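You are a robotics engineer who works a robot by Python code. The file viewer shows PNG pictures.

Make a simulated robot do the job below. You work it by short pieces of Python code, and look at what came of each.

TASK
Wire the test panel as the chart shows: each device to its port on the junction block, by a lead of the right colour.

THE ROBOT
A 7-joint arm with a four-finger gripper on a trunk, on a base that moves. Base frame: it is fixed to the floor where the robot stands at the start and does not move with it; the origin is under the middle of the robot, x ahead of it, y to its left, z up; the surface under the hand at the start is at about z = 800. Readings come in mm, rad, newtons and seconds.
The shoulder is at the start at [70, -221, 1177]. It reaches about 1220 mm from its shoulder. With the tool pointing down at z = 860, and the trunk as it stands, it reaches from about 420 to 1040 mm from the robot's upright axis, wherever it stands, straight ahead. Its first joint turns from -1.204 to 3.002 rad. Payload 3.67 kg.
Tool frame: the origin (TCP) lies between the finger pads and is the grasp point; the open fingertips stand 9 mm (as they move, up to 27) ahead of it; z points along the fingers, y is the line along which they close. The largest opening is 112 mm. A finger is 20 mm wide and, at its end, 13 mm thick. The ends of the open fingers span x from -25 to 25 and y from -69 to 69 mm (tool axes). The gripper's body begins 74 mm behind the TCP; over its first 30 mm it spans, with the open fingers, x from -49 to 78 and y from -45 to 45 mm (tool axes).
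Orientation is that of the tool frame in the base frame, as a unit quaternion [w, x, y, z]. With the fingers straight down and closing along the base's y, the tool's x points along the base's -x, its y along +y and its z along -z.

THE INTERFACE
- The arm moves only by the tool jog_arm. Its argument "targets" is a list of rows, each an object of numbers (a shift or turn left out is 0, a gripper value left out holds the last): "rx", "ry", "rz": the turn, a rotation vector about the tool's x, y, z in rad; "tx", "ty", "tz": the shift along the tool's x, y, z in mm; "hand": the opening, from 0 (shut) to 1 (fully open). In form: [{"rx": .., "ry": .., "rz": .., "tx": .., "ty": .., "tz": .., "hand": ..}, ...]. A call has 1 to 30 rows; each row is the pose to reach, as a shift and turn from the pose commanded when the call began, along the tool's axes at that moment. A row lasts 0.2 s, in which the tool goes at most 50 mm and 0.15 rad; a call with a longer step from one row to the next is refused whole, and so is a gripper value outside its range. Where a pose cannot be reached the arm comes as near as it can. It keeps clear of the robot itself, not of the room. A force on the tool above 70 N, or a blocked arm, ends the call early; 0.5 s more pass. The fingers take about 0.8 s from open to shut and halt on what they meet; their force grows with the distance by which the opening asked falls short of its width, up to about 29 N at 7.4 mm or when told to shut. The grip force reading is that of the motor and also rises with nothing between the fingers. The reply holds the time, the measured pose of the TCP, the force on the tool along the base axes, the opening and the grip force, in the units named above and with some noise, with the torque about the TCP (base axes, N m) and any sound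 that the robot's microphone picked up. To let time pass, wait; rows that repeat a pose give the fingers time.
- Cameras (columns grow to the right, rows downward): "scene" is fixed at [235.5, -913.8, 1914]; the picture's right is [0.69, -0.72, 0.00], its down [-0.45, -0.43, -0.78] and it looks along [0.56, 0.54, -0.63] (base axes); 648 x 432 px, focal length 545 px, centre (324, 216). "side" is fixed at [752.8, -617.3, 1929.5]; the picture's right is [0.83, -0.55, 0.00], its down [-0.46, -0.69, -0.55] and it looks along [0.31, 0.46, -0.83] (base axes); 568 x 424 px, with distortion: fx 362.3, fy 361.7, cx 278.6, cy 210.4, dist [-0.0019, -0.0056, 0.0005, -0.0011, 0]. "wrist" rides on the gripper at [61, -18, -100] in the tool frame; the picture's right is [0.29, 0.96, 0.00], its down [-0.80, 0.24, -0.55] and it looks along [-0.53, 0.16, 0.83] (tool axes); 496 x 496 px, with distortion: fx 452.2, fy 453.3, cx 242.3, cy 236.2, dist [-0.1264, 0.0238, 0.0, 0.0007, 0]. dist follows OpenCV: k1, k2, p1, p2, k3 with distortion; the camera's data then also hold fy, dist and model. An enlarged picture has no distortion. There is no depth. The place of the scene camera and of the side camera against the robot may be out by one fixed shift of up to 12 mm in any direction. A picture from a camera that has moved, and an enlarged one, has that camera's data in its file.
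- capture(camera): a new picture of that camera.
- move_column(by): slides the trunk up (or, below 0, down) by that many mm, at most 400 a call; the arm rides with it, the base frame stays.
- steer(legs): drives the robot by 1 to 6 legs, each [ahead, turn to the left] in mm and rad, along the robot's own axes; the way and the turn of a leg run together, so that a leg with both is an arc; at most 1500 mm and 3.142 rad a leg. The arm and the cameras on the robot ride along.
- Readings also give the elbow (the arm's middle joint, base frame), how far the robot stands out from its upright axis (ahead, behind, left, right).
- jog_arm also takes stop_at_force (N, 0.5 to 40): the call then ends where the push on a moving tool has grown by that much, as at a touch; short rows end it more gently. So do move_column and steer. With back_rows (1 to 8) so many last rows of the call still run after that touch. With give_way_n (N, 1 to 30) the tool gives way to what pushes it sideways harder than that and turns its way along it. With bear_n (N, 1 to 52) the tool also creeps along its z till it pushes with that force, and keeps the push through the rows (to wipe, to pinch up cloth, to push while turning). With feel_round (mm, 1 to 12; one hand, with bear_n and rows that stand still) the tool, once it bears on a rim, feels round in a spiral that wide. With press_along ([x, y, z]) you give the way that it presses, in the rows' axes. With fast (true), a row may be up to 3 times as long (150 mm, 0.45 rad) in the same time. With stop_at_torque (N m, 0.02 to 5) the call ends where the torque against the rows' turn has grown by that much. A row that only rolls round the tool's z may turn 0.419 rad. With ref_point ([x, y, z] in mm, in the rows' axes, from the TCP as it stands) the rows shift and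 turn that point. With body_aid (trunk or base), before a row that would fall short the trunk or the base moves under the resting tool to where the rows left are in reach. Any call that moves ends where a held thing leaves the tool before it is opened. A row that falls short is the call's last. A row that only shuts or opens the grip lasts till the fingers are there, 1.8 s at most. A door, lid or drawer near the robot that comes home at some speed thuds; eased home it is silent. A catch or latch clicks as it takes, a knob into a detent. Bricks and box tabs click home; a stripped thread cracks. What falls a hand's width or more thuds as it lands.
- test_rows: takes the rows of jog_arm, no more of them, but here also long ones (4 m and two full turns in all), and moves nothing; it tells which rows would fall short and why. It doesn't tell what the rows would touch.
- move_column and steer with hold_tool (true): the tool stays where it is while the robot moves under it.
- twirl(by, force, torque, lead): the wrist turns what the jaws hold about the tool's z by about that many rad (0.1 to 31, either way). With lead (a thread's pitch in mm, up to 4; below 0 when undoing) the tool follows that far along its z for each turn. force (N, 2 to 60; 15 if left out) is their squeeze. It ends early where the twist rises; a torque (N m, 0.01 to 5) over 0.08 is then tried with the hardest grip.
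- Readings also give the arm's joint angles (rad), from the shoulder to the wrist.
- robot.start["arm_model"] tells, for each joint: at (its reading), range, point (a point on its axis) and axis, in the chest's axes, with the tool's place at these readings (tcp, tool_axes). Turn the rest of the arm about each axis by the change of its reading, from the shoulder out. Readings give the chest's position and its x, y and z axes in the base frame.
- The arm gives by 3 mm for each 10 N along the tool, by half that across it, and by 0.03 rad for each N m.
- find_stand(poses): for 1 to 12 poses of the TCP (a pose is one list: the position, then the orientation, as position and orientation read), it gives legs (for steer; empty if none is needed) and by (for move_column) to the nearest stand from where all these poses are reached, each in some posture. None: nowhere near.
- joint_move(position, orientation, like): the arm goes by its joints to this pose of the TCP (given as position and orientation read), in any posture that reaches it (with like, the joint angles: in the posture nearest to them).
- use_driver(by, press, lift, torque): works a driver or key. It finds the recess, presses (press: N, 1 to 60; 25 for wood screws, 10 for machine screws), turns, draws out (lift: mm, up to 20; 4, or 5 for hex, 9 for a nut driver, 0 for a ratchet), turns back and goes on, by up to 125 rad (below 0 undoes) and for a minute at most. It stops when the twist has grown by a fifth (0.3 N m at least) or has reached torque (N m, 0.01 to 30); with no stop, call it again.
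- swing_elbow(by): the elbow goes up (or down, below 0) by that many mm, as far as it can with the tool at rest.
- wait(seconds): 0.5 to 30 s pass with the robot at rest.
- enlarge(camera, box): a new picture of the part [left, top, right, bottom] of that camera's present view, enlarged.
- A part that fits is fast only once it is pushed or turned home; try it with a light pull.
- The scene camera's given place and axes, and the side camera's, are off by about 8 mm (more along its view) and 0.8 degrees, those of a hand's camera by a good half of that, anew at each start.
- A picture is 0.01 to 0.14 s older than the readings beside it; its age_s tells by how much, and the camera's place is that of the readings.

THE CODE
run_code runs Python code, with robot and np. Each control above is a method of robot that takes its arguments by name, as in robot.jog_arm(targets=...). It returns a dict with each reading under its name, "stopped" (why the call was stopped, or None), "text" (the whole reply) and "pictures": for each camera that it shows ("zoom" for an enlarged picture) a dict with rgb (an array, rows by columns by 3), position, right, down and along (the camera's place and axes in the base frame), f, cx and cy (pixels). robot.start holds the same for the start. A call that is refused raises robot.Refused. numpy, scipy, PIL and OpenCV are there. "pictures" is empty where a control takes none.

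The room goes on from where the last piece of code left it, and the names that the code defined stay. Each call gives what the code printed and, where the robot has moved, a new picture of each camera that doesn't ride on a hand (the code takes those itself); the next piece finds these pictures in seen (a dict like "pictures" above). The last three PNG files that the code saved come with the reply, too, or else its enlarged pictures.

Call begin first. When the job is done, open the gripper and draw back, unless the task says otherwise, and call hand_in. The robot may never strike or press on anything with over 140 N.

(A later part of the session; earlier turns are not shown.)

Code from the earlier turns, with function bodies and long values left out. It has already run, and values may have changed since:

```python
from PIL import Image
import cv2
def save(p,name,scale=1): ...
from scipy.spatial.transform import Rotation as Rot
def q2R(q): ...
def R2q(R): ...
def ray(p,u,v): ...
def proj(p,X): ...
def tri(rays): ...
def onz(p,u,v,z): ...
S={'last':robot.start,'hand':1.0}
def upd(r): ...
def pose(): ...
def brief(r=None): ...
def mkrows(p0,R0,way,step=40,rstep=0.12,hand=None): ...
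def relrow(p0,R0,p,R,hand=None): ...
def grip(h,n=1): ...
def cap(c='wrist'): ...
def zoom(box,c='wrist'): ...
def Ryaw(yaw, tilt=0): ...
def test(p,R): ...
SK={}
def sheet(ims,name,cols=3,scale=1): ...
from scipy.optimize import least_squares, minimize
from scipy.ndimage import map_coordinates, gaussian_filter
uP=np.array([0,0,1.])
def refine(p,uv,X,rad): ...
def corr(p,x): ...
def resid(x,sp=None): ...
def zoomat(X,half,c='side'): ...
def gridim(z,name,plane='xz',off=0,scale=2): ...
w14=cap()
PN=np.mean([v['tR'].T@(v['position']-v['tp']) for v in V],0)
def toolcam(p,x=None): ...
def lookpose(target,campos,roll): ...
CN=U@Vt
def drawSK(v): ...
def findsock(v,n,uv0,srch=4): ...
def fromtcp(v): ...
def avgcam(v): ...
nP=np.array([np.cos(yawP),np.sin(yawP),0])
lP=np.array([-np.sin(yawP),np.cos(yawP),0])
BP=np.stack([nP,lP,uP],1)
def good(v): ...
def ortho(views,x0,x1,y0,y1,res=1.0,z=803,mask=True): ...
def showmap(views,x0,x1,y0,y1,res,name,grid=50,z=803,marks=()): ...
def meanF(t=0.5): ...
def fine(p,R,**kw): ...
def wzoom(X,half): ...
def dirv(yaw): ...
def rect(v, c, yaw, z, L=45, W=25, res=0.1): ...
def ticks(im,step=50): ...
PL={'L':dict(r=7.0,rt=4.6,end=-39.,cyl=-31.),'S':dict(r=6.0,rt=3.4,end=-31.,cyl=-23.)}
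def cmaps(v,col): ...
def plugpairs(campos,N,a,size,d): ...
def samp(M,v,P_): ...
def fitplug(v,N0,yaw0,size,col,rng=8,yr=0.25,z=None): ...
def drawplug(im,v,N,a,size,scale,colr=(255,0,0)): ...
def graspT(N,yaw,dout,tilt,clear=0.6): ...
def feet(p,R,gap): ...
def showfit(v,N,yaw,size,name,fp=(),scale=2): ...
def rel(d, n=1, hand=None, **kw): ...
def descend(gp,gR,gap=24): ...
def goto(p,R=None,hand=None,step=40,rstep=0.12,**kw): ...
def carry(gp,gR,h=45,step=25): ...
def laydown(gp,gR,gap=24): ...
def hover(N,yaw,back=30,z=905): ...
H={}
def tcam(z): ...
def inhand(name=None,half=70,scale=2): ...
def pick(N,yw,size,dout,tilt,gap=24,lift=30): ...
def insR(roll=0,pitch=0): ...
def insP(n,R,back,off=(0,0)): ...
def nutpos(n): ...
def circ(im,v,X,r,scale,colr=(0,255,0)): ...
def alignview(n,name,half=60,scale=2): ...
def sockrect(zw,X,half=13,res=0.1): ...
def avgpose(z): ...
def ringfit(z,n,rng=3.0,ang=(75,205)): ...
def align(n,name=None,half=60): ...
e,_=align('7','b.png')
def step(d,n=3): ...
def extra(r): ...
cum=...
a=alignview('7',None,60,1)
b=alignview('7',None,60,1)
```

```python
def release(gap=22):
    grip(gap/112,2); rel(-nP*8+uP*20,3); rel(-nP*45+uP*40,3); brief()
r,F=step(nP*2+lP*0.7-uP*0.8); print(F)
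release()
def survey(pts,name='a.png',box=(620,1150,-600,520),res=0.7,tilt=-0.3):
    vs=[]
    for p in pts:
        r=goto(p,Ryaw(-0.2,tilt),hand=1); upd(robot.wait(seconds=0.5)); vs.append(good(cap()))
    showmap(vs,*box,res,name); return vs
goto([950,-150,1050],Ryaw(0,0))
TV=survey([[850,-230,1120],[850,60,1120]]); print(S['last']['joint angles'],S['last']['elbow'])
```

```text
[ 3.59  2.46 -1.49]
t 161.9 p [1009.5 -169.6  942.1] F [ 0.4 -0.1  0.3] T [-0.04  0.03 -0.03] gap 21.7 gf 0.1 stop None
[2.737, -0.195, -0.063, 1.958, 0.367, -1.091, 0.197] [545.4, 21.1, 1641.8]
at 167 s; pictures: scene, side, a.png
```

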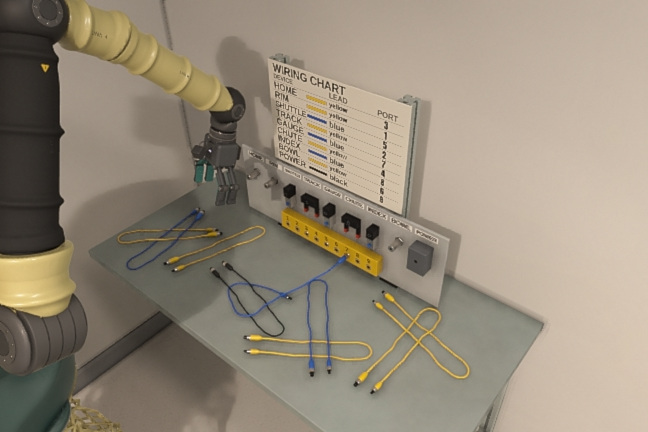

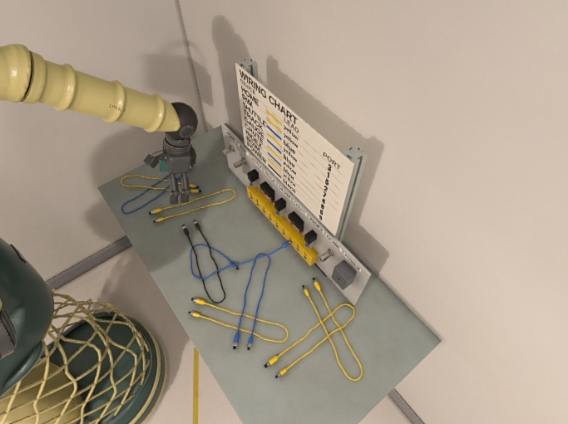

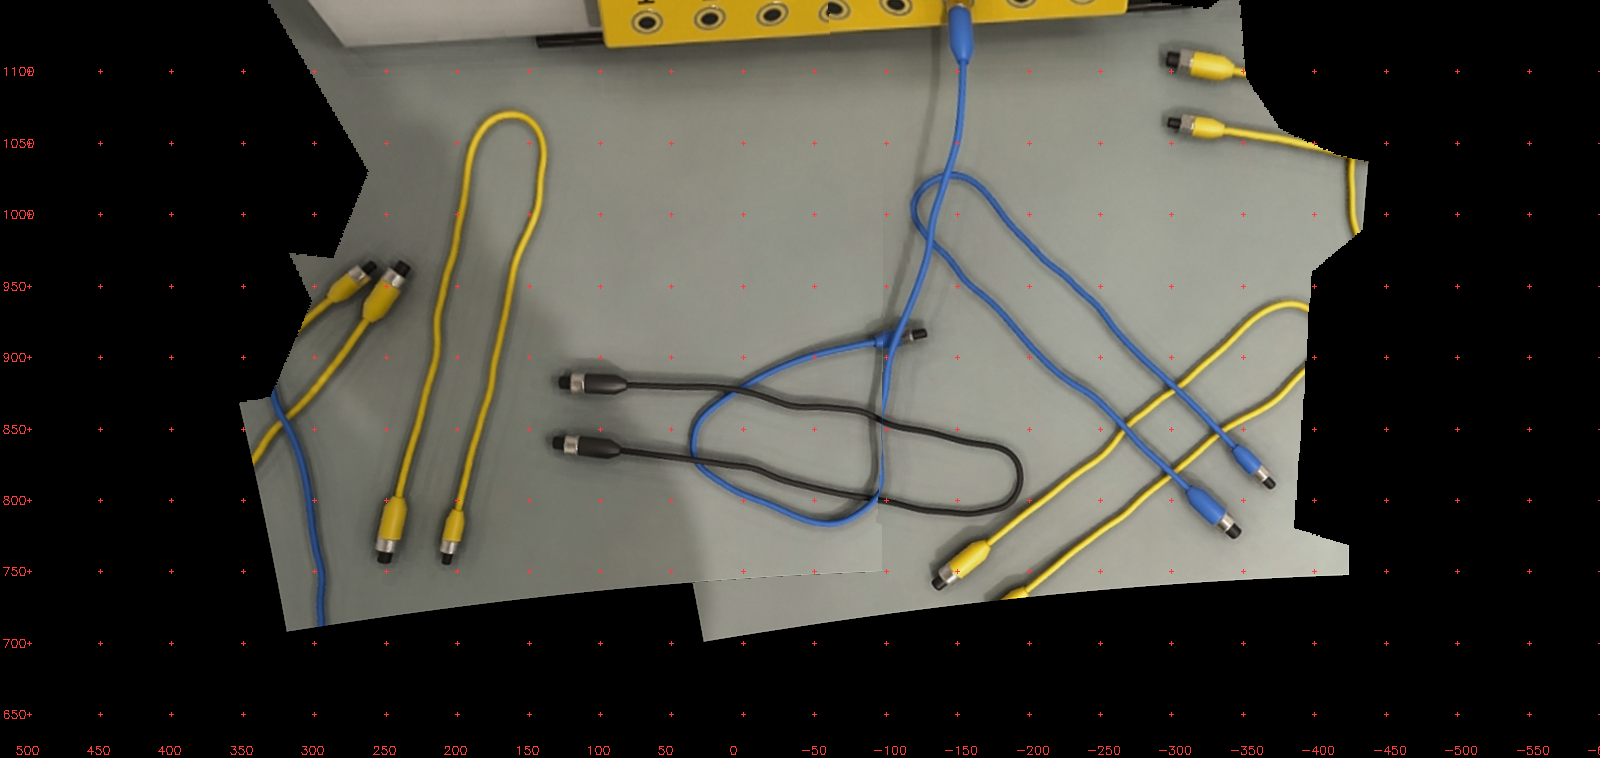

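```python
def approach(n,roll=0,h=0,name='a.png'):
    R=insR(roll); H['roll']=roll; p=insP(n,R,45)
    q,Q=pose(); zt=max(q[2],p[2]+h)
    if zt>q[2]+3:
        r=goto([q[0],q[1],zt],Q,step=5,stop_at_force=7)
        if r['stopped']: brief(); return False
    r=goto([p[0],p[1],zt],R,step=10,rstep=0.06,stop_at_force=7)
    if r['stopped']: brief(); return False
    r=fine(p,R,step=10)
    r=goto(insP(n,R,15),R,step=5,stop_at_force=5)
    if r['stopped']: brief(); return False
    print('F',meanF(),nutpos(n),S['last']['joint angles'])
    return True
def align(n,name=None,half=60,scale=2):
    im=alignview(n,None,half,scale); z=H['z']; ro=np.degrees(H.get('roll',0)); X,e,q=ringfit(z,n,ang=(75-ro,205-ro))
    for r in ([5.1,9.6] if n.isdigit() else ([4.9,6.0] if n=='POWER' else [3.7,4.6])): circ(im,good(z),X,r,scale,(0,255,255))
    if name: Image.fromarray(im).save(name)
    print('socket vs model',(X-SK[n])@BP,'nose->socket',e,'q',round(q,2))
    return e,im
def push(n,e,fmax=15):
    step(lP*e[1]+uP*e[2]+nP*(e[0]-3.5)); e,im=align(n,None,60,1)
    if np.linalg.norm(e[1:])>1.8: print('not aligned'); return False,[im]
    step(lP*e[1]*0.7+uP*e[2]*0.7+nP*1.0)
    snap=False; F=np.zeros(3); log=[]
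    for i in range(20):
        lat=np.clip((np.abs(F[1:])>2)*F[1:]*0.1,-0.5,0.5)
        r,F=step(nP*1.5+lP*lat[0]+uP*lat[1]); x=nutpos(n); hd=r.get('heard')
        log.append('%.1f:%.0f/%.0f/%.0f%s'%(x[0],*F,' '+str(hd) if hd else ''))
        if hd and 'snap' in str(hd): snap=True
        if r['stopped'] or -F[0]>(12 if snap else fmax+5) or (-F[0]>7 and x[0]<-8): break
    print(' | '.join(log)); im2=alignview(n,None,60,1)
    if not snap: print('NO SNAP'); return False,[im,im2]
    log=[]
    for i in range(12):
        lat=np.clip((np.abs(F[1:])>1.5)*F[1:]*0.12,-0.5,0.5)
        r,F=step(-nP*(1.5 if F[0]<0 else 1.0)+lP*lat[0]+uP*lat[1]); x=nutpos(n)
        log.append('%.1f:%.0f/%.0f/%.0f%s'%(x[0],*F,' '+str(r.get('heard')) if r.get('heard') else ''))
        if F[0]>3.5: break
    print('pull',' | '.join(log)); held=F[0]>3.5 and x[0]>-2
    r,F=step(nP*2.0); im3=alignview(n,None,60,1); print('held',held,F)
    return held,[im,im2,im3]
def release(gap=22):
    _,R=pose(); up=-R[:,2]
    grip(gap/112,2); rel(-nP*8+up*18,3); r=rel(-nP*35+uP*40,10,stop_at_force=5); brief()
def look(N0,y0,size,col,dout,tilt,gap=24,name='a.png',back=30,z=905):
    v=hover(np.array(N0,float),y0,back,z); N0=np.array([N0[0],N0[1],807.])
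    N,yw,q=fitplug(v,N0,y0,size,col,rng=12); print('plug',N,round(yw,3),'q',round(q,2),S['last']['joint angles'])
    gp,gR=graspT(N,yw,dout,tilt); showfit(v,N,yw,size,name,feet(gp,gR,gap)); H['v']=v
    return N,yw
print(test([880,85,905],Ryaw(1.55,0)))
goto([880,85,1000],Ryaw(1.55,0),hand=70/112)
N,yw=look([882,120,807],1.55,'L','k',20,0.035)
```

```text
every row is in reach
plug [882.35 119.8  807.2 ] 1.531 q 0.57 [2.423, 0.01, 0.199, 2.046, -0.354, -0.414, -0.857]
at 172 s; pictures: scene, side, a.png
```

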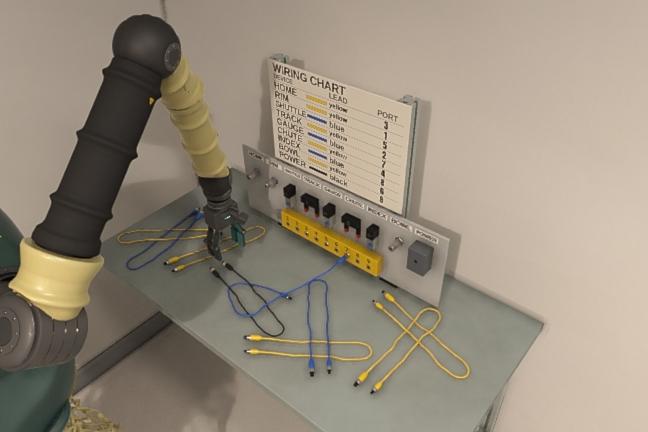

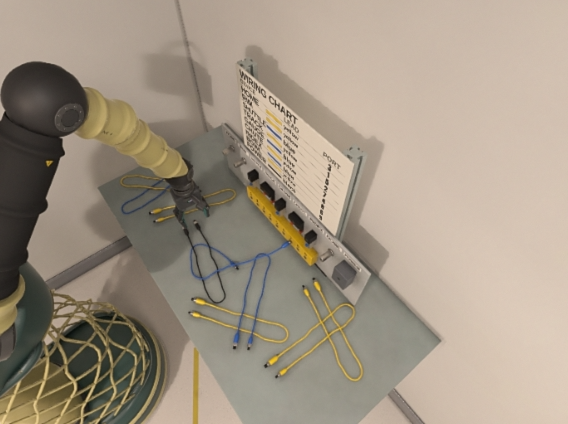

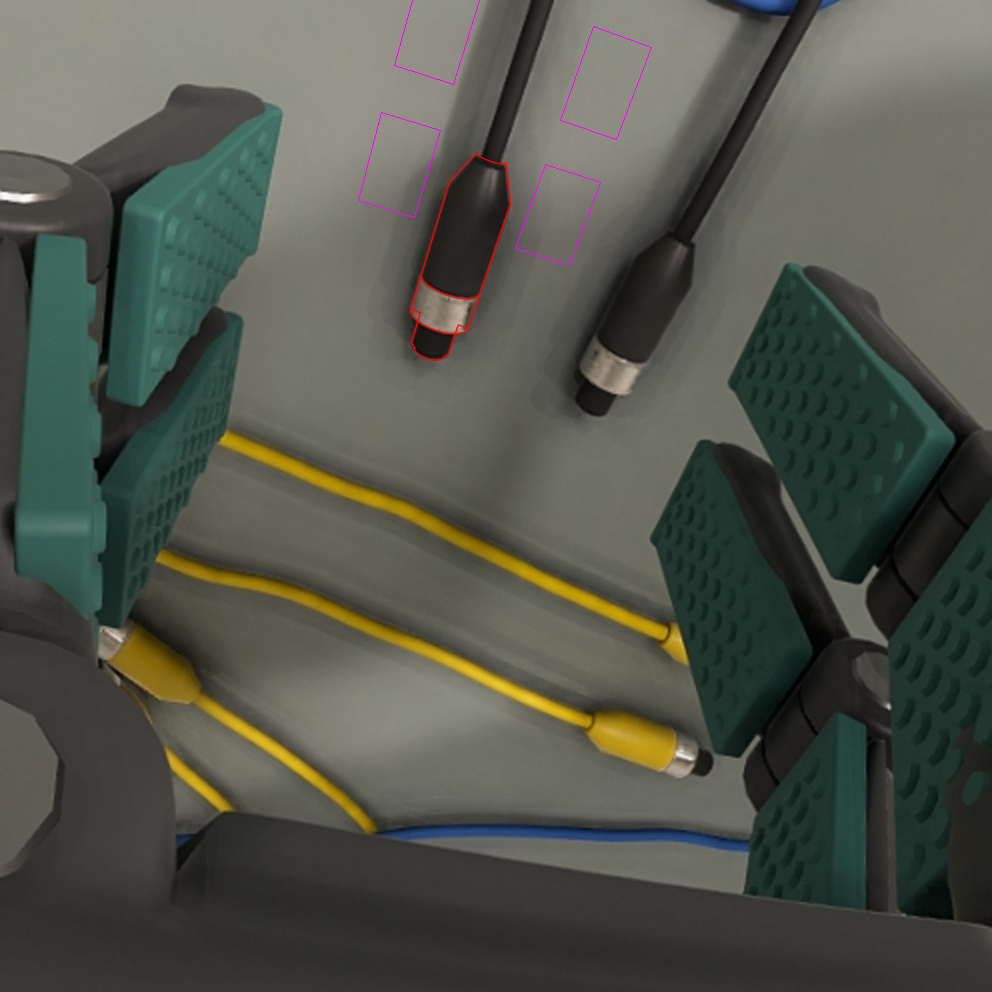

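```python
if pick(N,yw,'L',20,0.035,lift=50):
    a=inhand(None,70,1)
    # waypoint well in front of the block
    r=goto([960,-80,930],Ryaw(0.5,0.035),step=10,rstep=0.06,stop_at_force=7); brief()
    if not r['stopped'] and approach('9',roll=-0.42,h=40):
        e,im=align('9',None,60,1); sheet([a,im],'a.png',2,1.5)
        save(zoomat(SK['9']+[-20,0,50],40,'side'),'b.png',2)
```

```text
down: off [ 0.78 -0.71 -0.26] F [-1.0, -0.2, 1.7] touch
t 177.4 p [881.6  72.9 828. ] F [ 0.5 -0.2  0.9] T [ 0.04  0.04 -0.03] gap 13.8 gf 28.5 stop None
t 178.7 p [881.   72.7 878.7] F [-0.5 -0.4 -0.4] T [-0.01  0.    0.  ] gap 13.8 gf 28.7 stop None
[-45.18   0.    22.25] [-1.    0.    0.03]
t 186.3 p [959.  -79.1 929.7] F [ 0.7 -0.6 -0.2] T [-0.02 -0.02  0.01] gap 13.8 gf 28.9 stop None
F [-0.19  0.   -0.18] [-16.08   0.9   -2.01] [2.162, -0.119, -0.456, 1.731, 0.04, -0.456, -0.054]
socket vs model [-0.   -0.11  0.66] nose->socket [ 7.57 -1.25  1.79] q 5.31
at 198 s; pictures: scene, side, a.png, b.png
```

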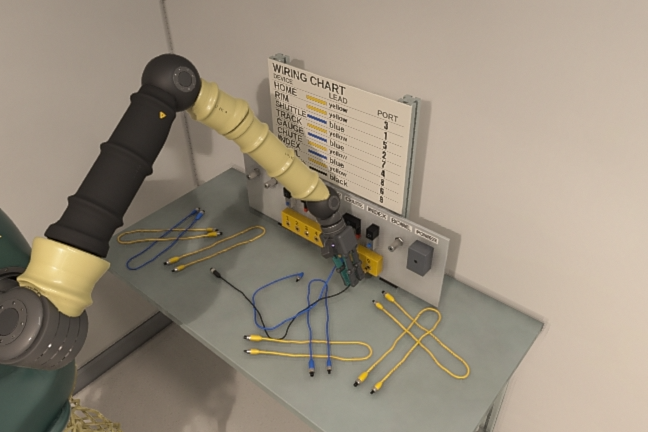

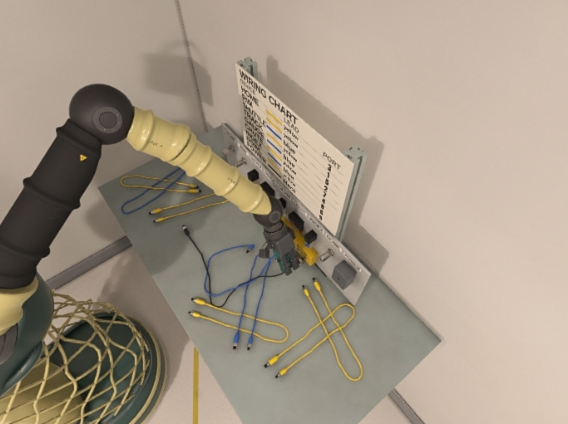

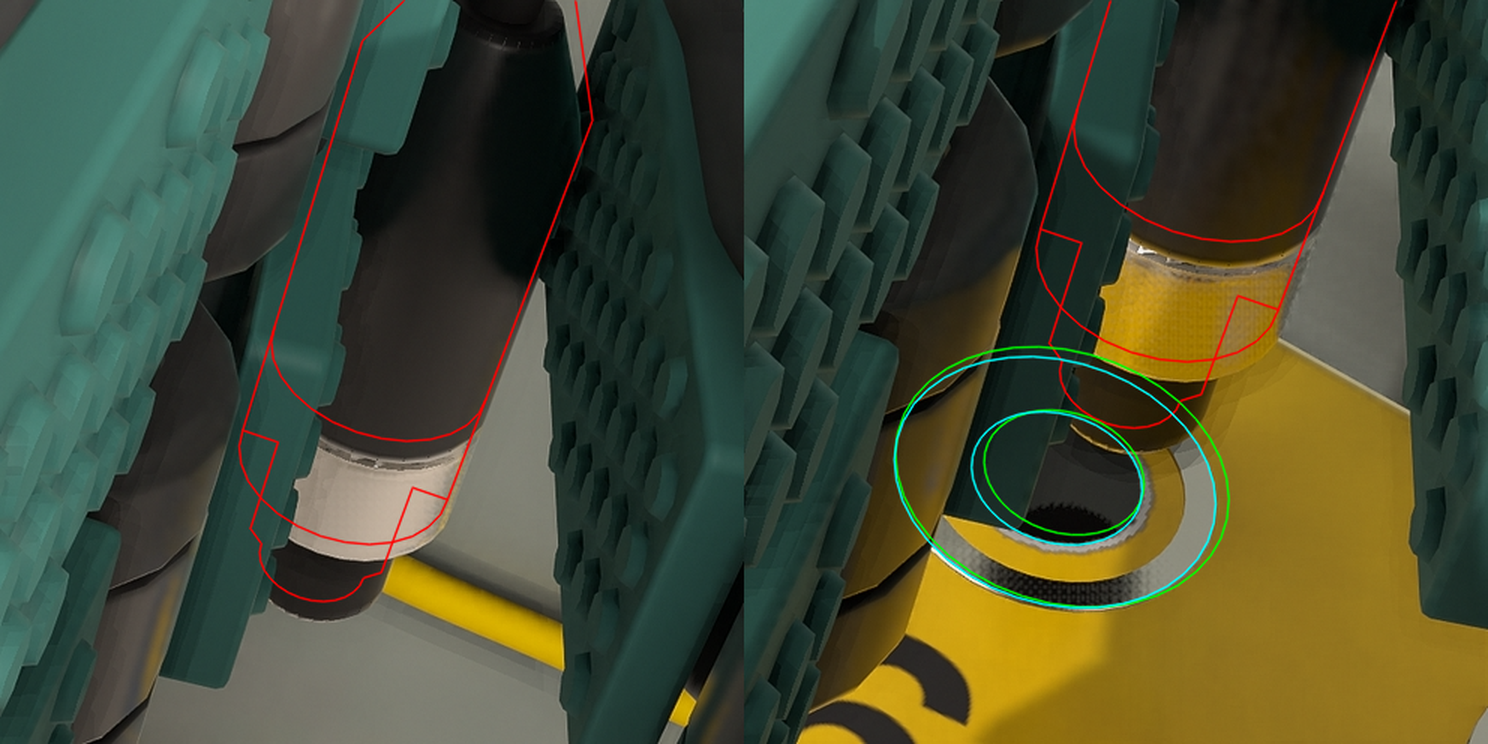

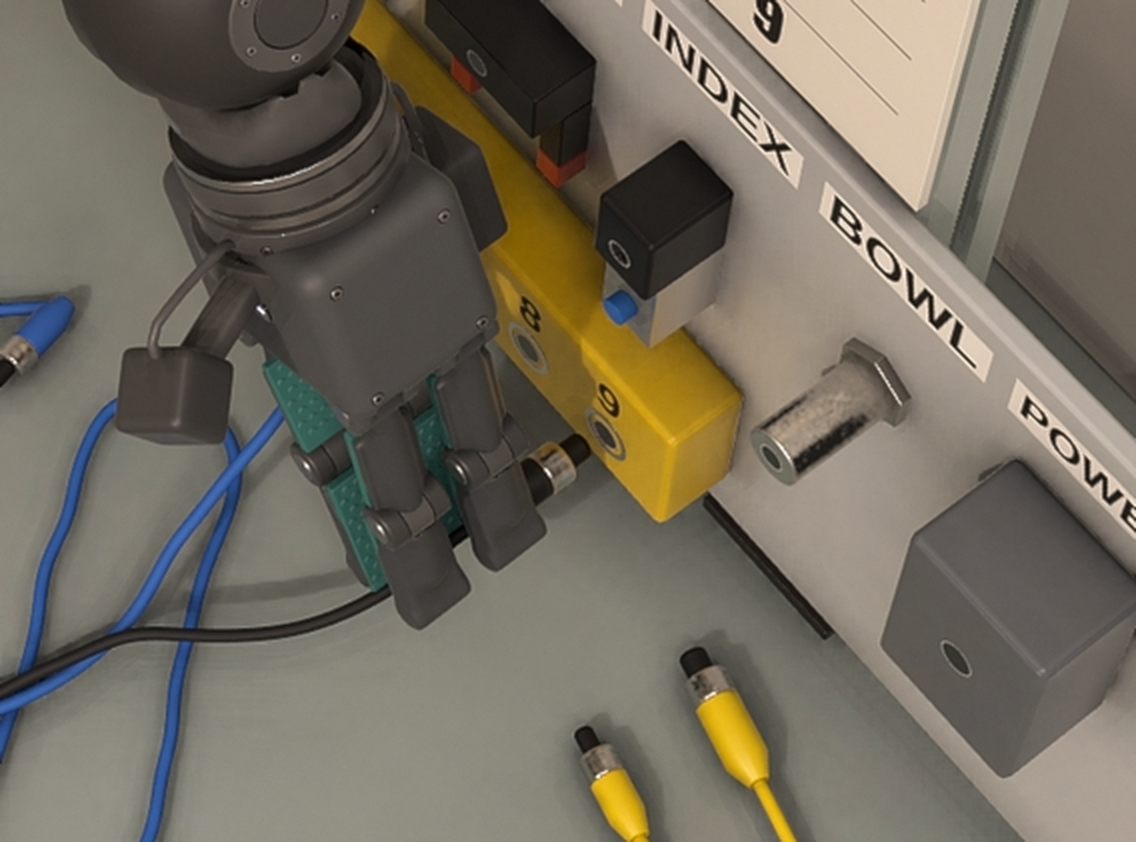

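```python
def handcontours(cam,N,a,size):
    m=PL[size]; r=m['r']; w=cam-(N-a*15); w-=a*(w@a); w/=np.linalg.norm(w); l=np.cross(w,a)
    if l[1]<0: l=-l
    t0=-0.25 if size=='L' else 0.0
    C=[]
    C.append((np.array([N+a*s+l*r for s in np.linspace(-19,-9.5,10)]),1.0))
    C.append((np.array([N+a*s+l*(r+0.2) for s in np.linspace(-8,-1,7)]),0.6))
    C.append((np.array([N+a*s+l*m['rt'] for s in np.linspace(5,7.8,4)]),0.4))
    for s,rr,ts,wt in [(-9,r,(t0,1.2),1.0),(-0.4,r+0.15,(t0,1.2),1.0),(8.1,m['rt'],(t0,1.2),1.0),(m['end'],3.3,(-0.3,1.3),0.6)]:
        C.append((np.array([N+a*s+(w*np.cos(t)+l*np.sin(t))*rr for t in np.linspace(*ts,12)]),wt))
    return C
def handparam(x):
    g=H['N0']-H['a0']*H['gs']
    a=Rot.from_rotvec([0,x[3]/35,x[2]/35]).apply(H['a0'])
    return g+H['a0']*x[0]+np.array([0,x[1],0])+a*H['gs'],a
def fithand(scale=1):
    t=tcam(w14); u,v_=proj(t,H['N0']-H['a0']*18); half=82
    z=tcam(zoom([u-half,v_-half,u+half,v_+half])); f0=np.log(np.asarray(z['rgb'],float)+12)
    sig=np.array([2.0,0.5,1.2,1.5])
    def mk(sm):
        gy,gx=np.gradient(gaussian_filter(f0,(sm,sm,0)),axis=(0,1))
        def cost(x):
            N,a=handparam(x); s=0
            for P_,wt in handcontours(z['position'],N,a,H['size']):
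                uv=proj(z,P_); tg=np.gradient(uv,axis=0); tg/=np.linalg.norm(tg,axis=1)[:,None]; xy=[uv[:,1],uv[:,0]]
                gr=np.stack([map_coordinates(gx[...,k],xy,order=1)*tg[:,1]-map_coordinates(gy[...,k],xy,order=1)*tg[:,0] for k in range(3)])
                s+=wt*np.mean(np.sqrt(np.linalg.norm(gr,axis=0)*sm))
            return -s+0.02*np.sum((x/sig)**2)
        return cost
    f=mk(2.5); cands=sorted((f(np.array([i,0,j,k])),(i,0,j,k)) for i in np.arange(-4,4.1,0.5) for j in np.arange(-2,2.1,0.5) for k in (-2,0,2))[:4]
    nm=lambda f,x,s:minimize(f,x,method='Nelder-Mead',options=dict(initial_simplex=np.array(x)+np.vstack([np.zeros(4),np.eye(4)*s]),xatol=0.03,fatol=1e-4))
    b=min([nm(f,x,0.4) for _,x in cands],key=lambda r:r.fun); b=nm(mk(1.2),b.x,0.2)
    H['N'],H['a']=handparam(b.x); print('in hand',b.x,H['N'],H['a']*100,round(b.fun,2))
    im=cv2.resize(np.asarray(z['rgb']).astype(np.uint8),None,fx=scale,fy=scale,interpolation=cv2.INTER_CUBIC)
    for P_,wt in handcontours(z['position'],H['N'],H['a'],H['size']):
        cv2.polylines(im,[np.round(((proj(z,P_)+.5)*scale-.5)*8).astype(np.int32)],False,(255,0,0),1,cv2.LINE_AA,3)
    return im
def pick(N,yw,size,dout,tilt,gap=24,lift=30):
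    gp,gR=graspT(N,yw,dout,tilt); off=descend(gp,gR,gap)
    if off[2]>1.5:
        print('fingers stand on something'); rel([0,0,30],3); return False
    grip(0); brief()
    p=gp.copy(); p[2]-=0.6; p[:2]=pose()[0][:2]*0.5+p[:2]*0.5
    H['N']=gR.T@(N-p); H['N'][1]=0; H['a']=gR.T@dirv(yw); H['size']=size
    H['N0']=H['N'].copy(); H['a0']=H['a'].copy(); H['gs']=(dout+min(dout+20,-PL[size]['cyl']))/2
    rel([0,0,lift],max(4,int(lift/8))); brief()
    return True
H['N0']=H['N'].copy(); H['a0']=H['a'].copy(); H['gs']=25.5
Image.fromarray(fithand(2)).save('a.png')
e,im=align('9','b.png')
```

```text
in hand [ 1.52  0.32  0.24 -0.36] [-46.7    0.14  22.05] [-99.97  -0.68   2.48] -3.19
socket vs model [ 0.   -0.12  0.64] nose->socket [ 6.06 -1.48  1.49] q 4.49
at 198 s; pictures: a.png, b.png
```

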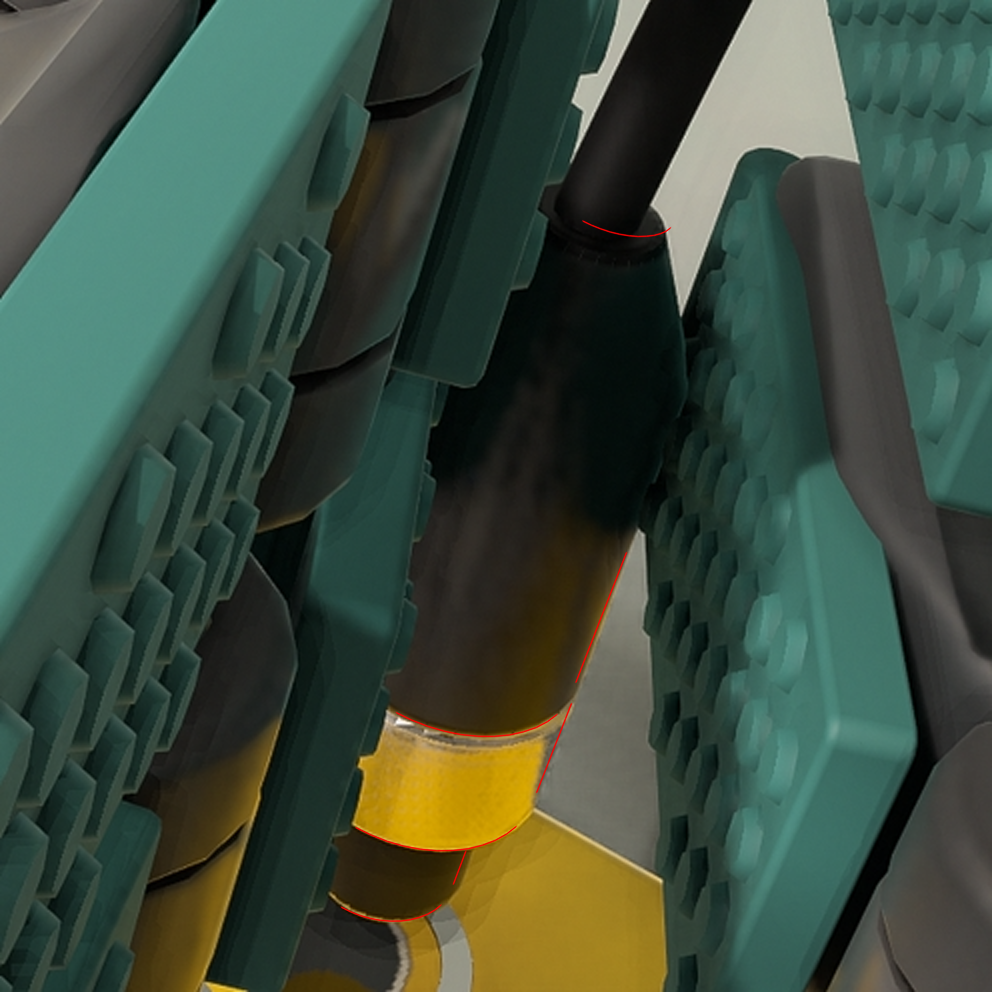

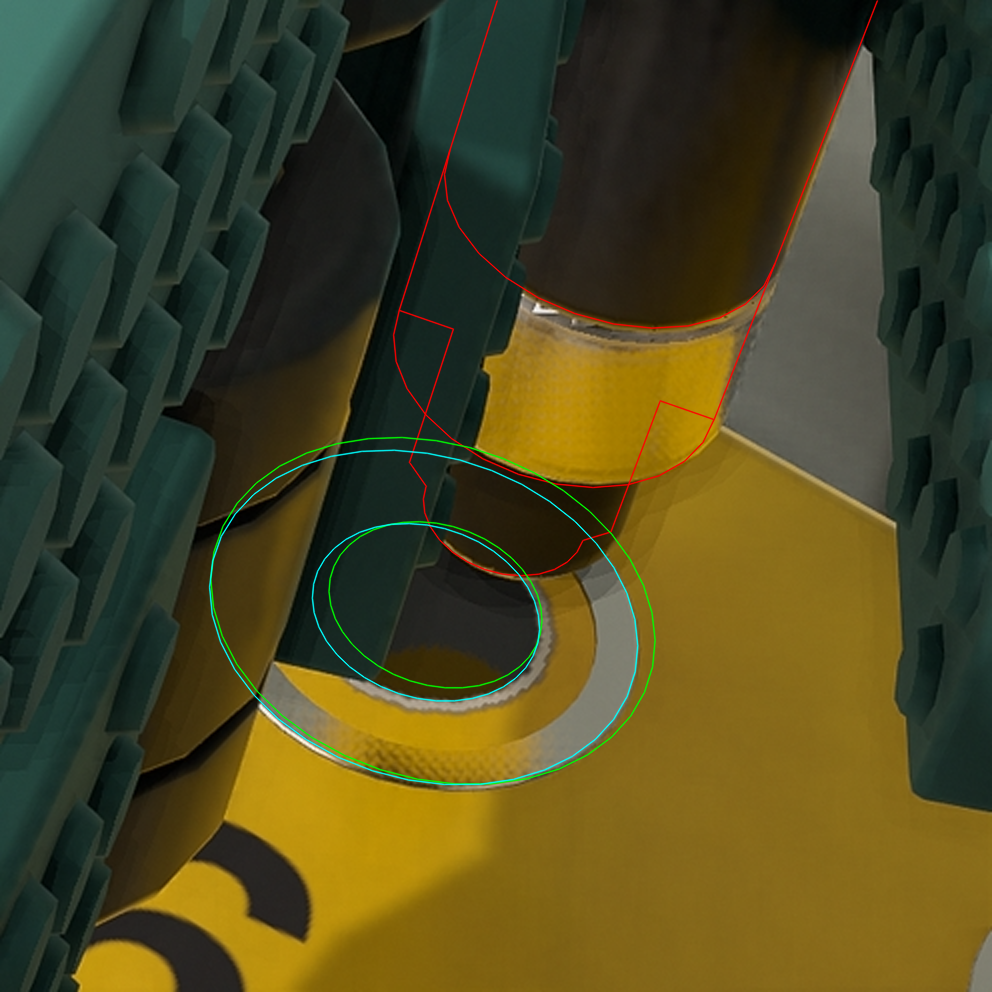

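```python
PL['L']['end']=-38.3; PL['S']['end']=-30.3
fithand(); e,im=align('9',None)
ok,ims=push('9',e); sheet(ims,'a.png',3)
if ok: release()
```

```text
in hand [ 1.45  0.39  0.4  -0.47] [-46.64   0.1   21.96] [-99.97  -1.14   2.14] -3.24
socket vs model [ 0.   -0.12  0.64] nose->socket [ 6.12 -1.45  1.35] q 4.45
socket vs model [0.   0.47 1.63] nose->socket [ 3.34 -0.1   0.32] q 4.53
-8.6:0/0/-0 | -8.1:0/-0/-0 | -7.0:-1/-0/0 | -7.3:-2/1/-1 | -6.3:-4/2/0 | -4.7:-7/2/0 | -5.0:-8/2/-2 | -3.9:-11/2/-1 | -1.7:-10/1/-2 | -0.5:-9/1/-2 snap | 0.4:-12/1/-2 | 0.4:-15/2/-2
pull 0.5:-12/0/-2 | 0.5:-8/0/-0 | 0.6:-3/-0/-2 | 0.8:0/-2/-1 | 0.7:5/-2/1
held True [-1.46  0.15  0.13]
t 216.1 p [1023.2 -229.8  934.9] F [ 0.4  0.  -0.4] T [-0.01  0.    0.  ] gap 21.4 gf 0.1 stop None
at 216 s; pictures: scene, side, a.png
```

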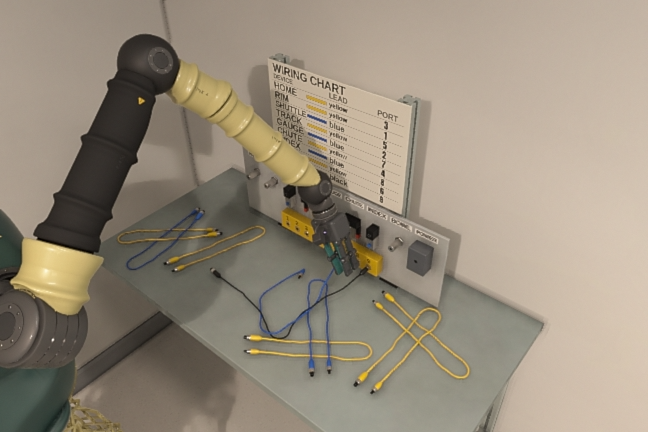

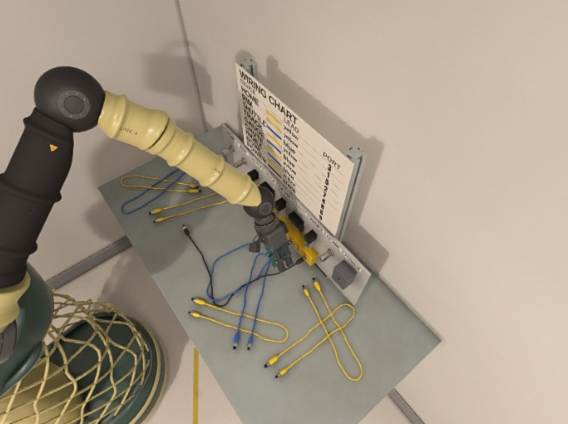

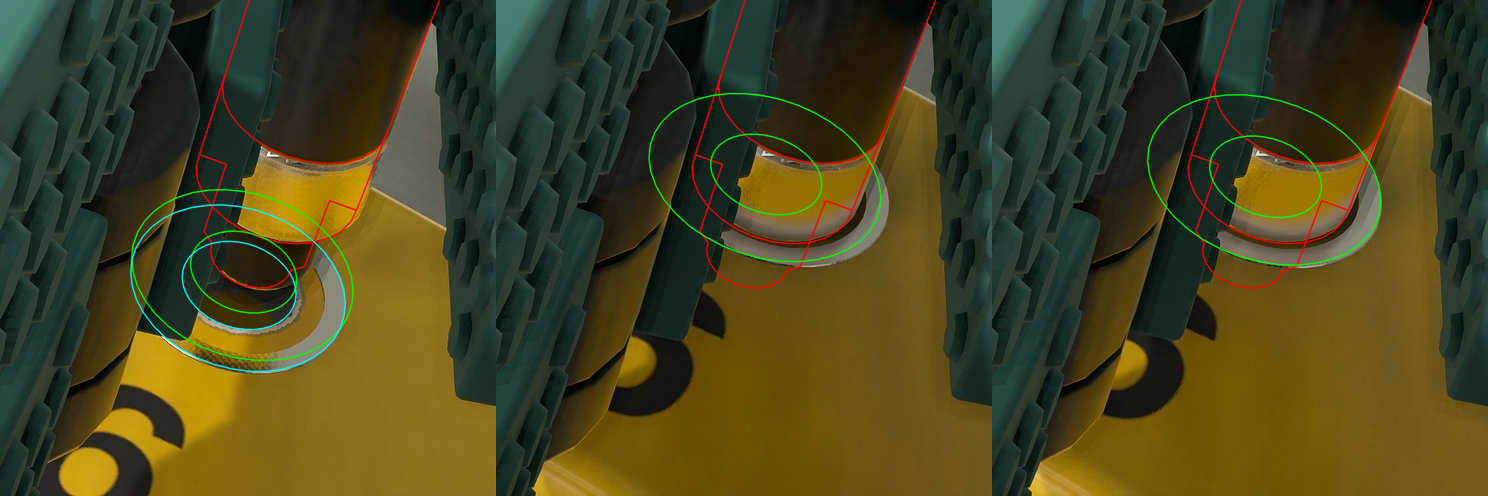

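```python
def up(z=1050,x=None):
    p,R=pose()
    if p[2]<z: 
        r=goto([min(p[0],x or 980),p[1],z],R,step=10,stop_at_force=6)
        if r['stopped']: brief(); raise Exception('stopped on the way up')
up()
TV=survey([[810,-420,1160],[800,-150,1160],[800,150,1160]],box=(640,1150,-650,480),tilt=-0.35); print(S['last']['joint angles'],S['last']['elbow'])
```

```text
[2.817, -0.155, 0.161, 1.946, 0.316, -1.164, 0.436] [513.2, 3.2, 1657.1]
at 229 s; pictures: scene, side, a.png
```

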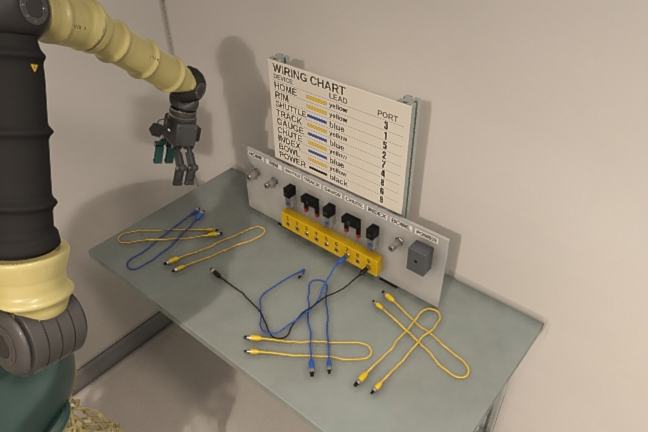

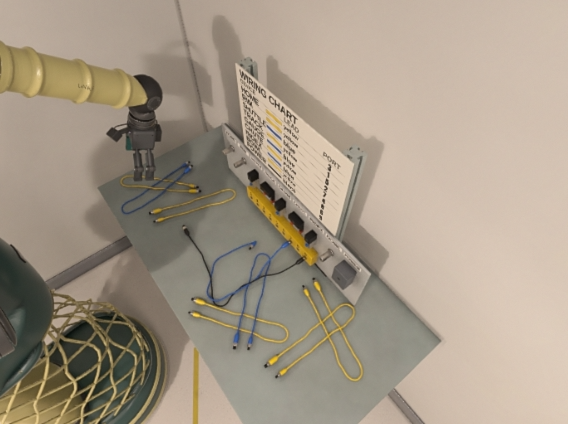

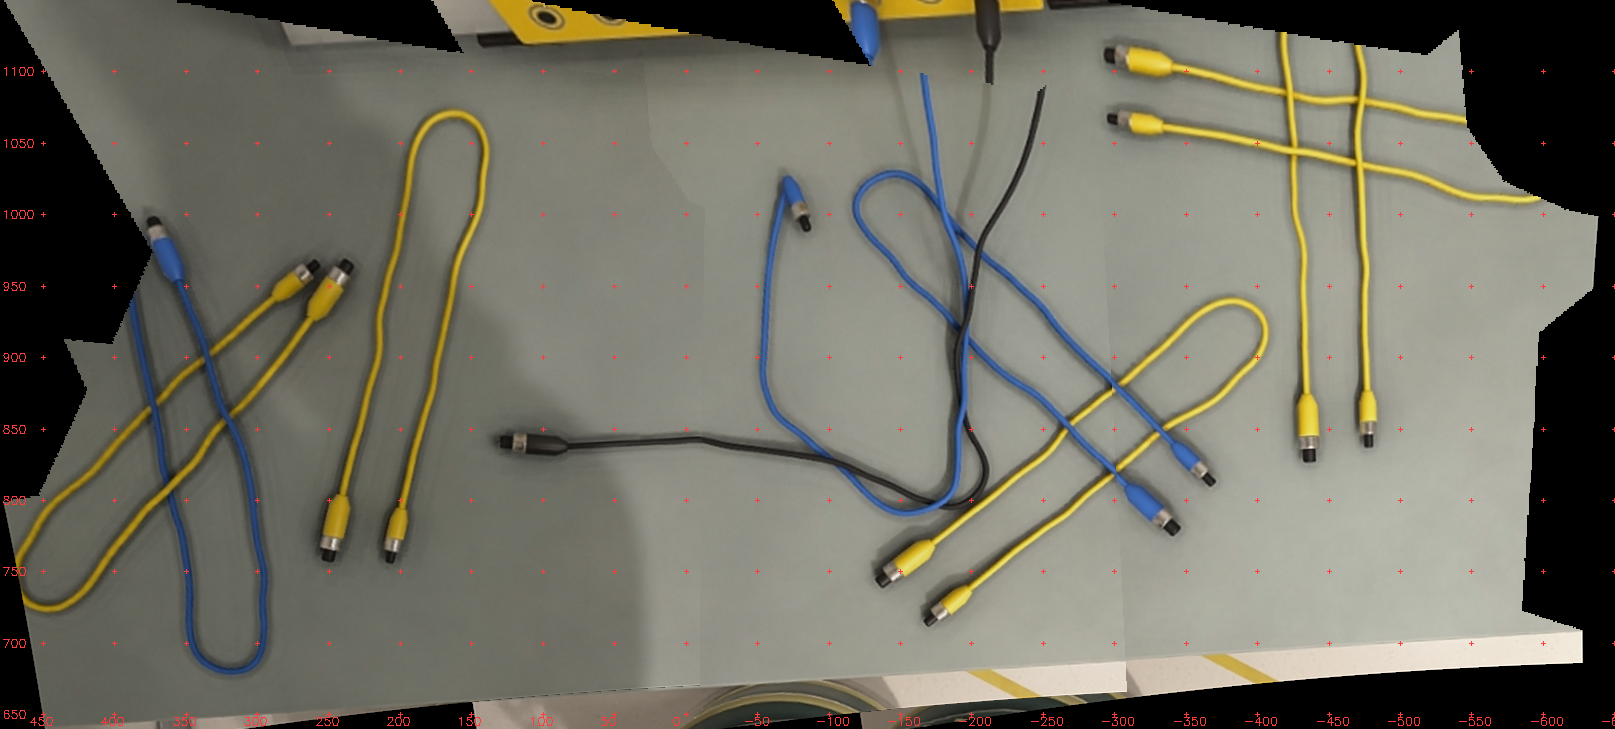

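```python
y0=np.arctan2(-34,-30); print(y0,test([800,-310,1000],Ryaw(y0,0)))
goto([820,-200,1080],Ryaw(-1.2,0),hand=70/112); goto([810,-310,1000],Ryaw(y0,0))
N,yw=look([783,-338,807],y0,'L','b',8,-0.26,back=40)
```

```text
-2.2937756801963873 every row is in reach
plug [ 783.32 -337.69  807.2 ] -2.325 q 0.85 [2.456, 0.129, -0.607, 2.229, 0.833, -0.387, 1.157]
at 237 s; pictures: scene, side, a.png
```

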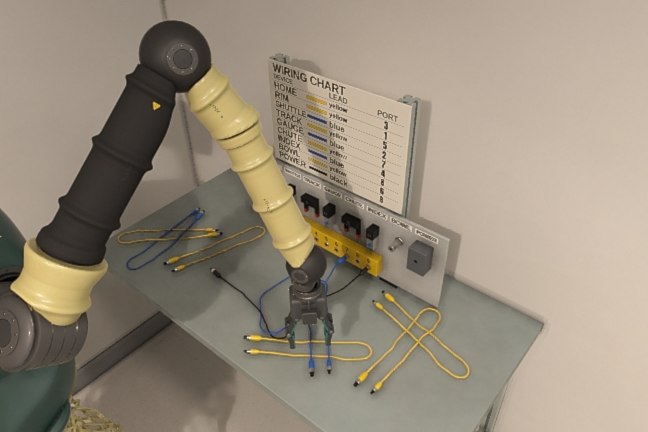

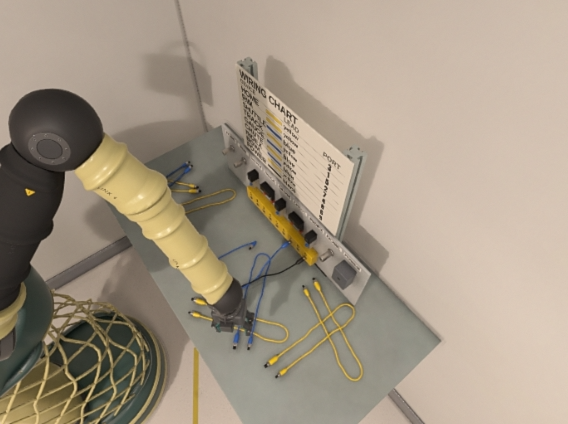

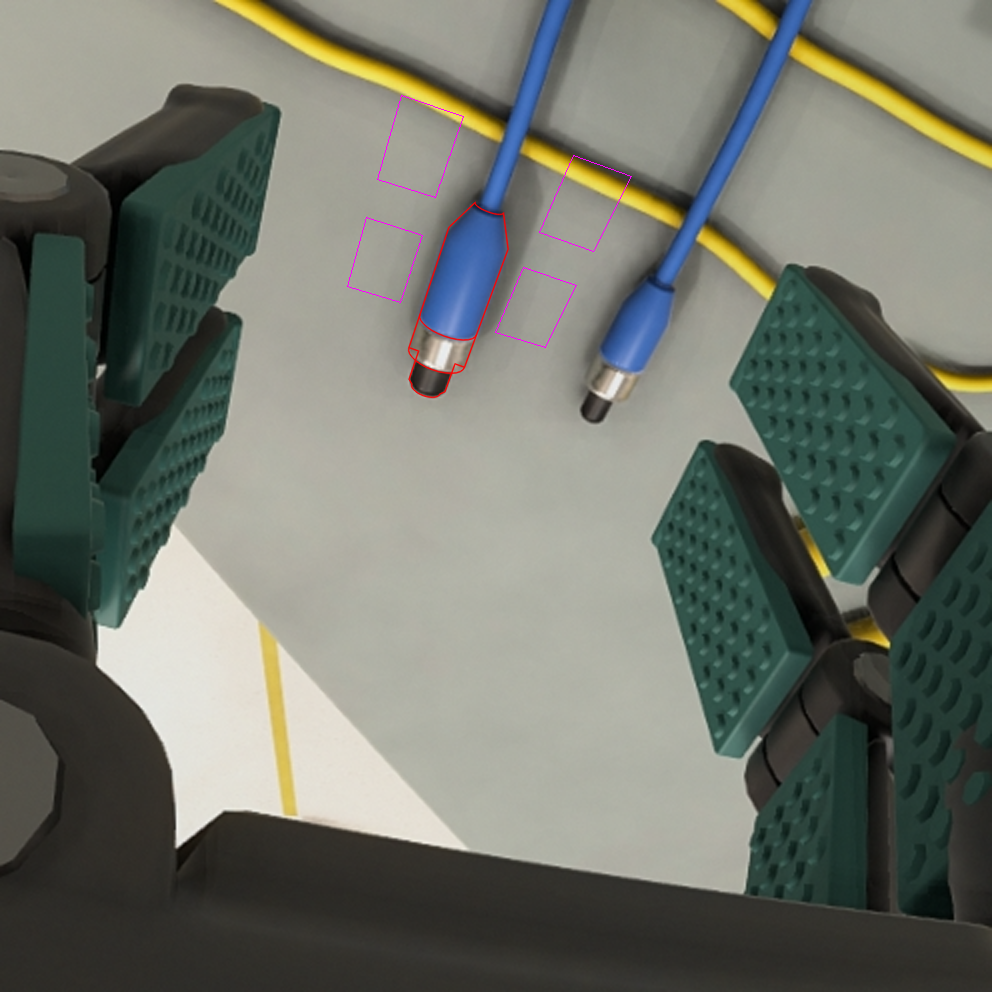

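```python
def stage(N,yw,size,N2,yw2,dout=8,tilt=-0.26,gap=24,h=15):
    gp,gR=graspT(N,yw,dout,tilt); off=descend(gp,gR,gap)
    if off[2]>1.8:
        print('fingers stand on something'); rel([0,0,30],3); return False
    grip(0); brief(); rel([0,0,h],3)
    gp,gR=graspT(np.array([N2[0],N2[1],N[2]]),yw2,dout,tilt)
    r=goto(gp+[0,0,h],gR,step=6,rstep=0.06,stop_at_force=6)
    if r['stopped']: brief(); return False
    if h>15: goto(gp+[0,0,12],gR,step=8)
    r=goto(gp+[0,0,-3],gR,step=3,stop_at_force=2.5); print('lay: off',pose()[0]-gp,r['ft_force'],r['finger_gap'])
    grip(gap/112,2); rel([0,0,40],4); return True
N2=N+dirv(yw)*35
if stage(N,yw,'L',N2,yw):
    N,yw=look(N2,yw,'L','b',20,0.035,back=45)
```

```text
down: off [ 2.5  -1.48  0.98] F [-0.3, -1.0, 0.5] touch
t 241.9 p [ 801.5 -320.4  832.7] F [0.9 0.9 0.7] T [ 0.02 -0.03 -0.01] gap 13.8 gf 28.7 stop None
lay: off [-0.22  0.32 -0.52] [0.5, -0.3, 1.9] 13.6
plug [ 758.52 -363.28  807.2 ] -2.336 q 0.85 [2.442, 0.136, -0.67, 2.244, 0.925, -0.41, 1.052]
at 252 s; pictures: scene, side, a.png
```

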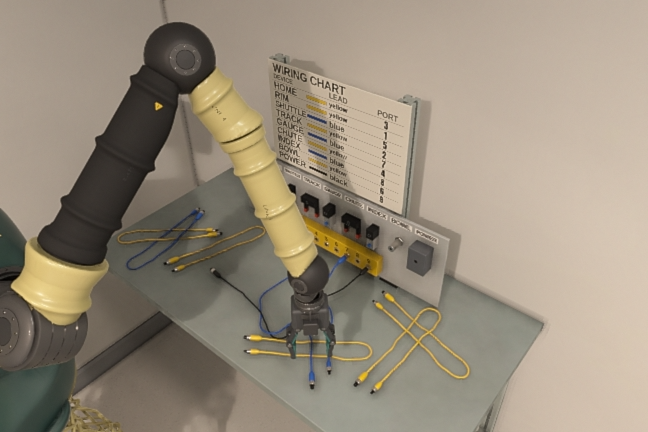

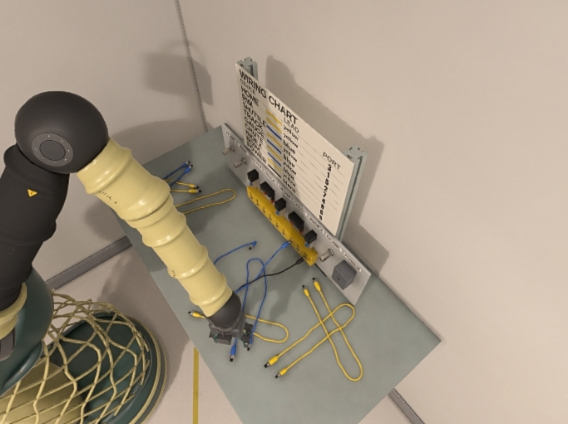

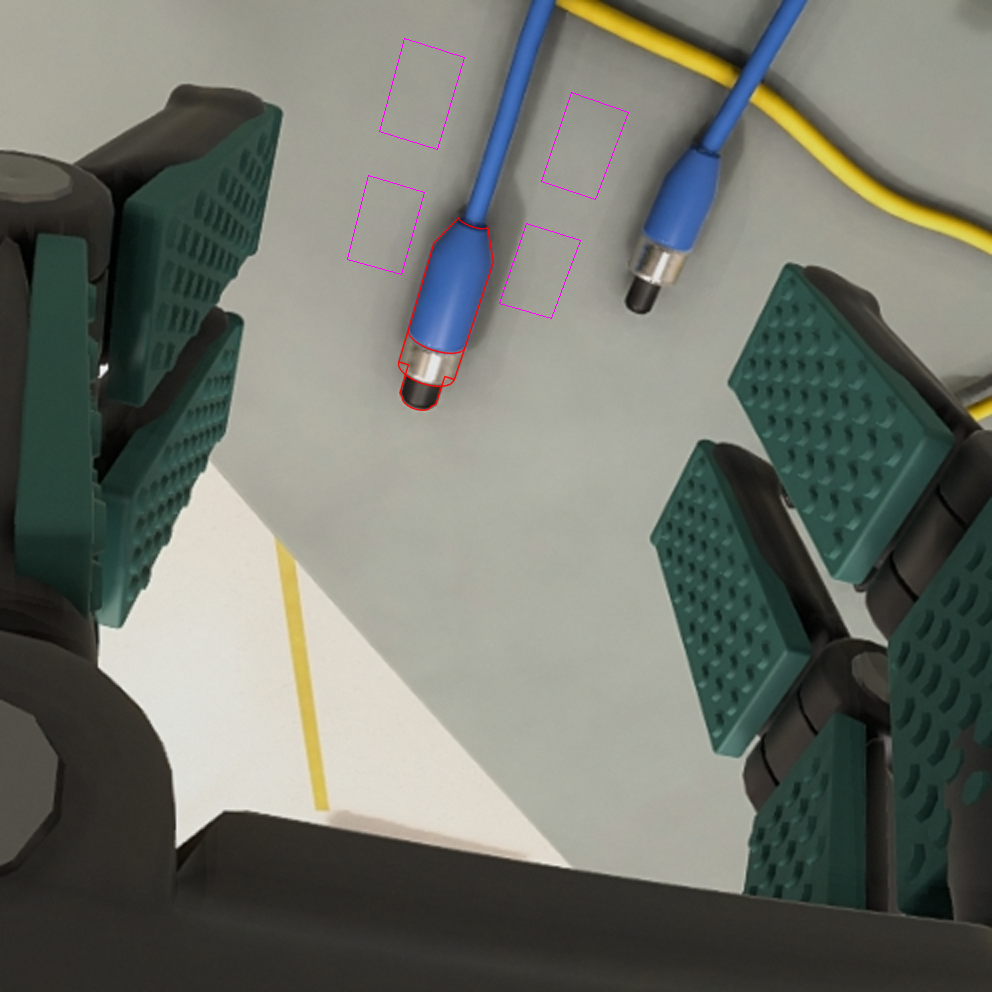

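```python
def via(pts,tilt=0.035,f=6):
    for p,yaw in pts:
        r=goto(p,Ryaw(yaw,tilt),step=5,rstep=0.06,stop_at_force=f)
        if r['stopped']: brief(); return False
    brief(); return True
if pick(N,yw,'L',20,0.035,lift=50):
    a=fithand()
    via([([810,-380,1000],-1.9),([860,-380,1080],-0.9)])
    sheet([a,cap()],'a.png',2,1.5)
```

```text
down: off [ 1.16 -0.44 -0.56] F [0.7, 0.3, 0.7] touch
t 255.6 p [ 789.7 -330.6  828. ] F [-0.4  0.8  0.8] T [-0.01  0.   -0.01] gap 13.9 gf 28.7 stop None
t 257.2 p [ 789.2 -330.8  878.1] F [0.7 1.2 0.2] T [ 0.    0.01 -0.02] gap 13.9 gf 28.2 stop None
in hand [0.39 0.14 0.31 0.79] [-45.16  -0.09  22.83] [-99.83  -0.88   5.75] -2.87
t 267.5 p [ 860.8 -379.8 1079.9] F [ 0.5  0.6 -0.5] T [-0.02  0.01  0.02] gap 13.9 gf 29.3 stop None
at 268 s; pictures: scene, side, a.png
```

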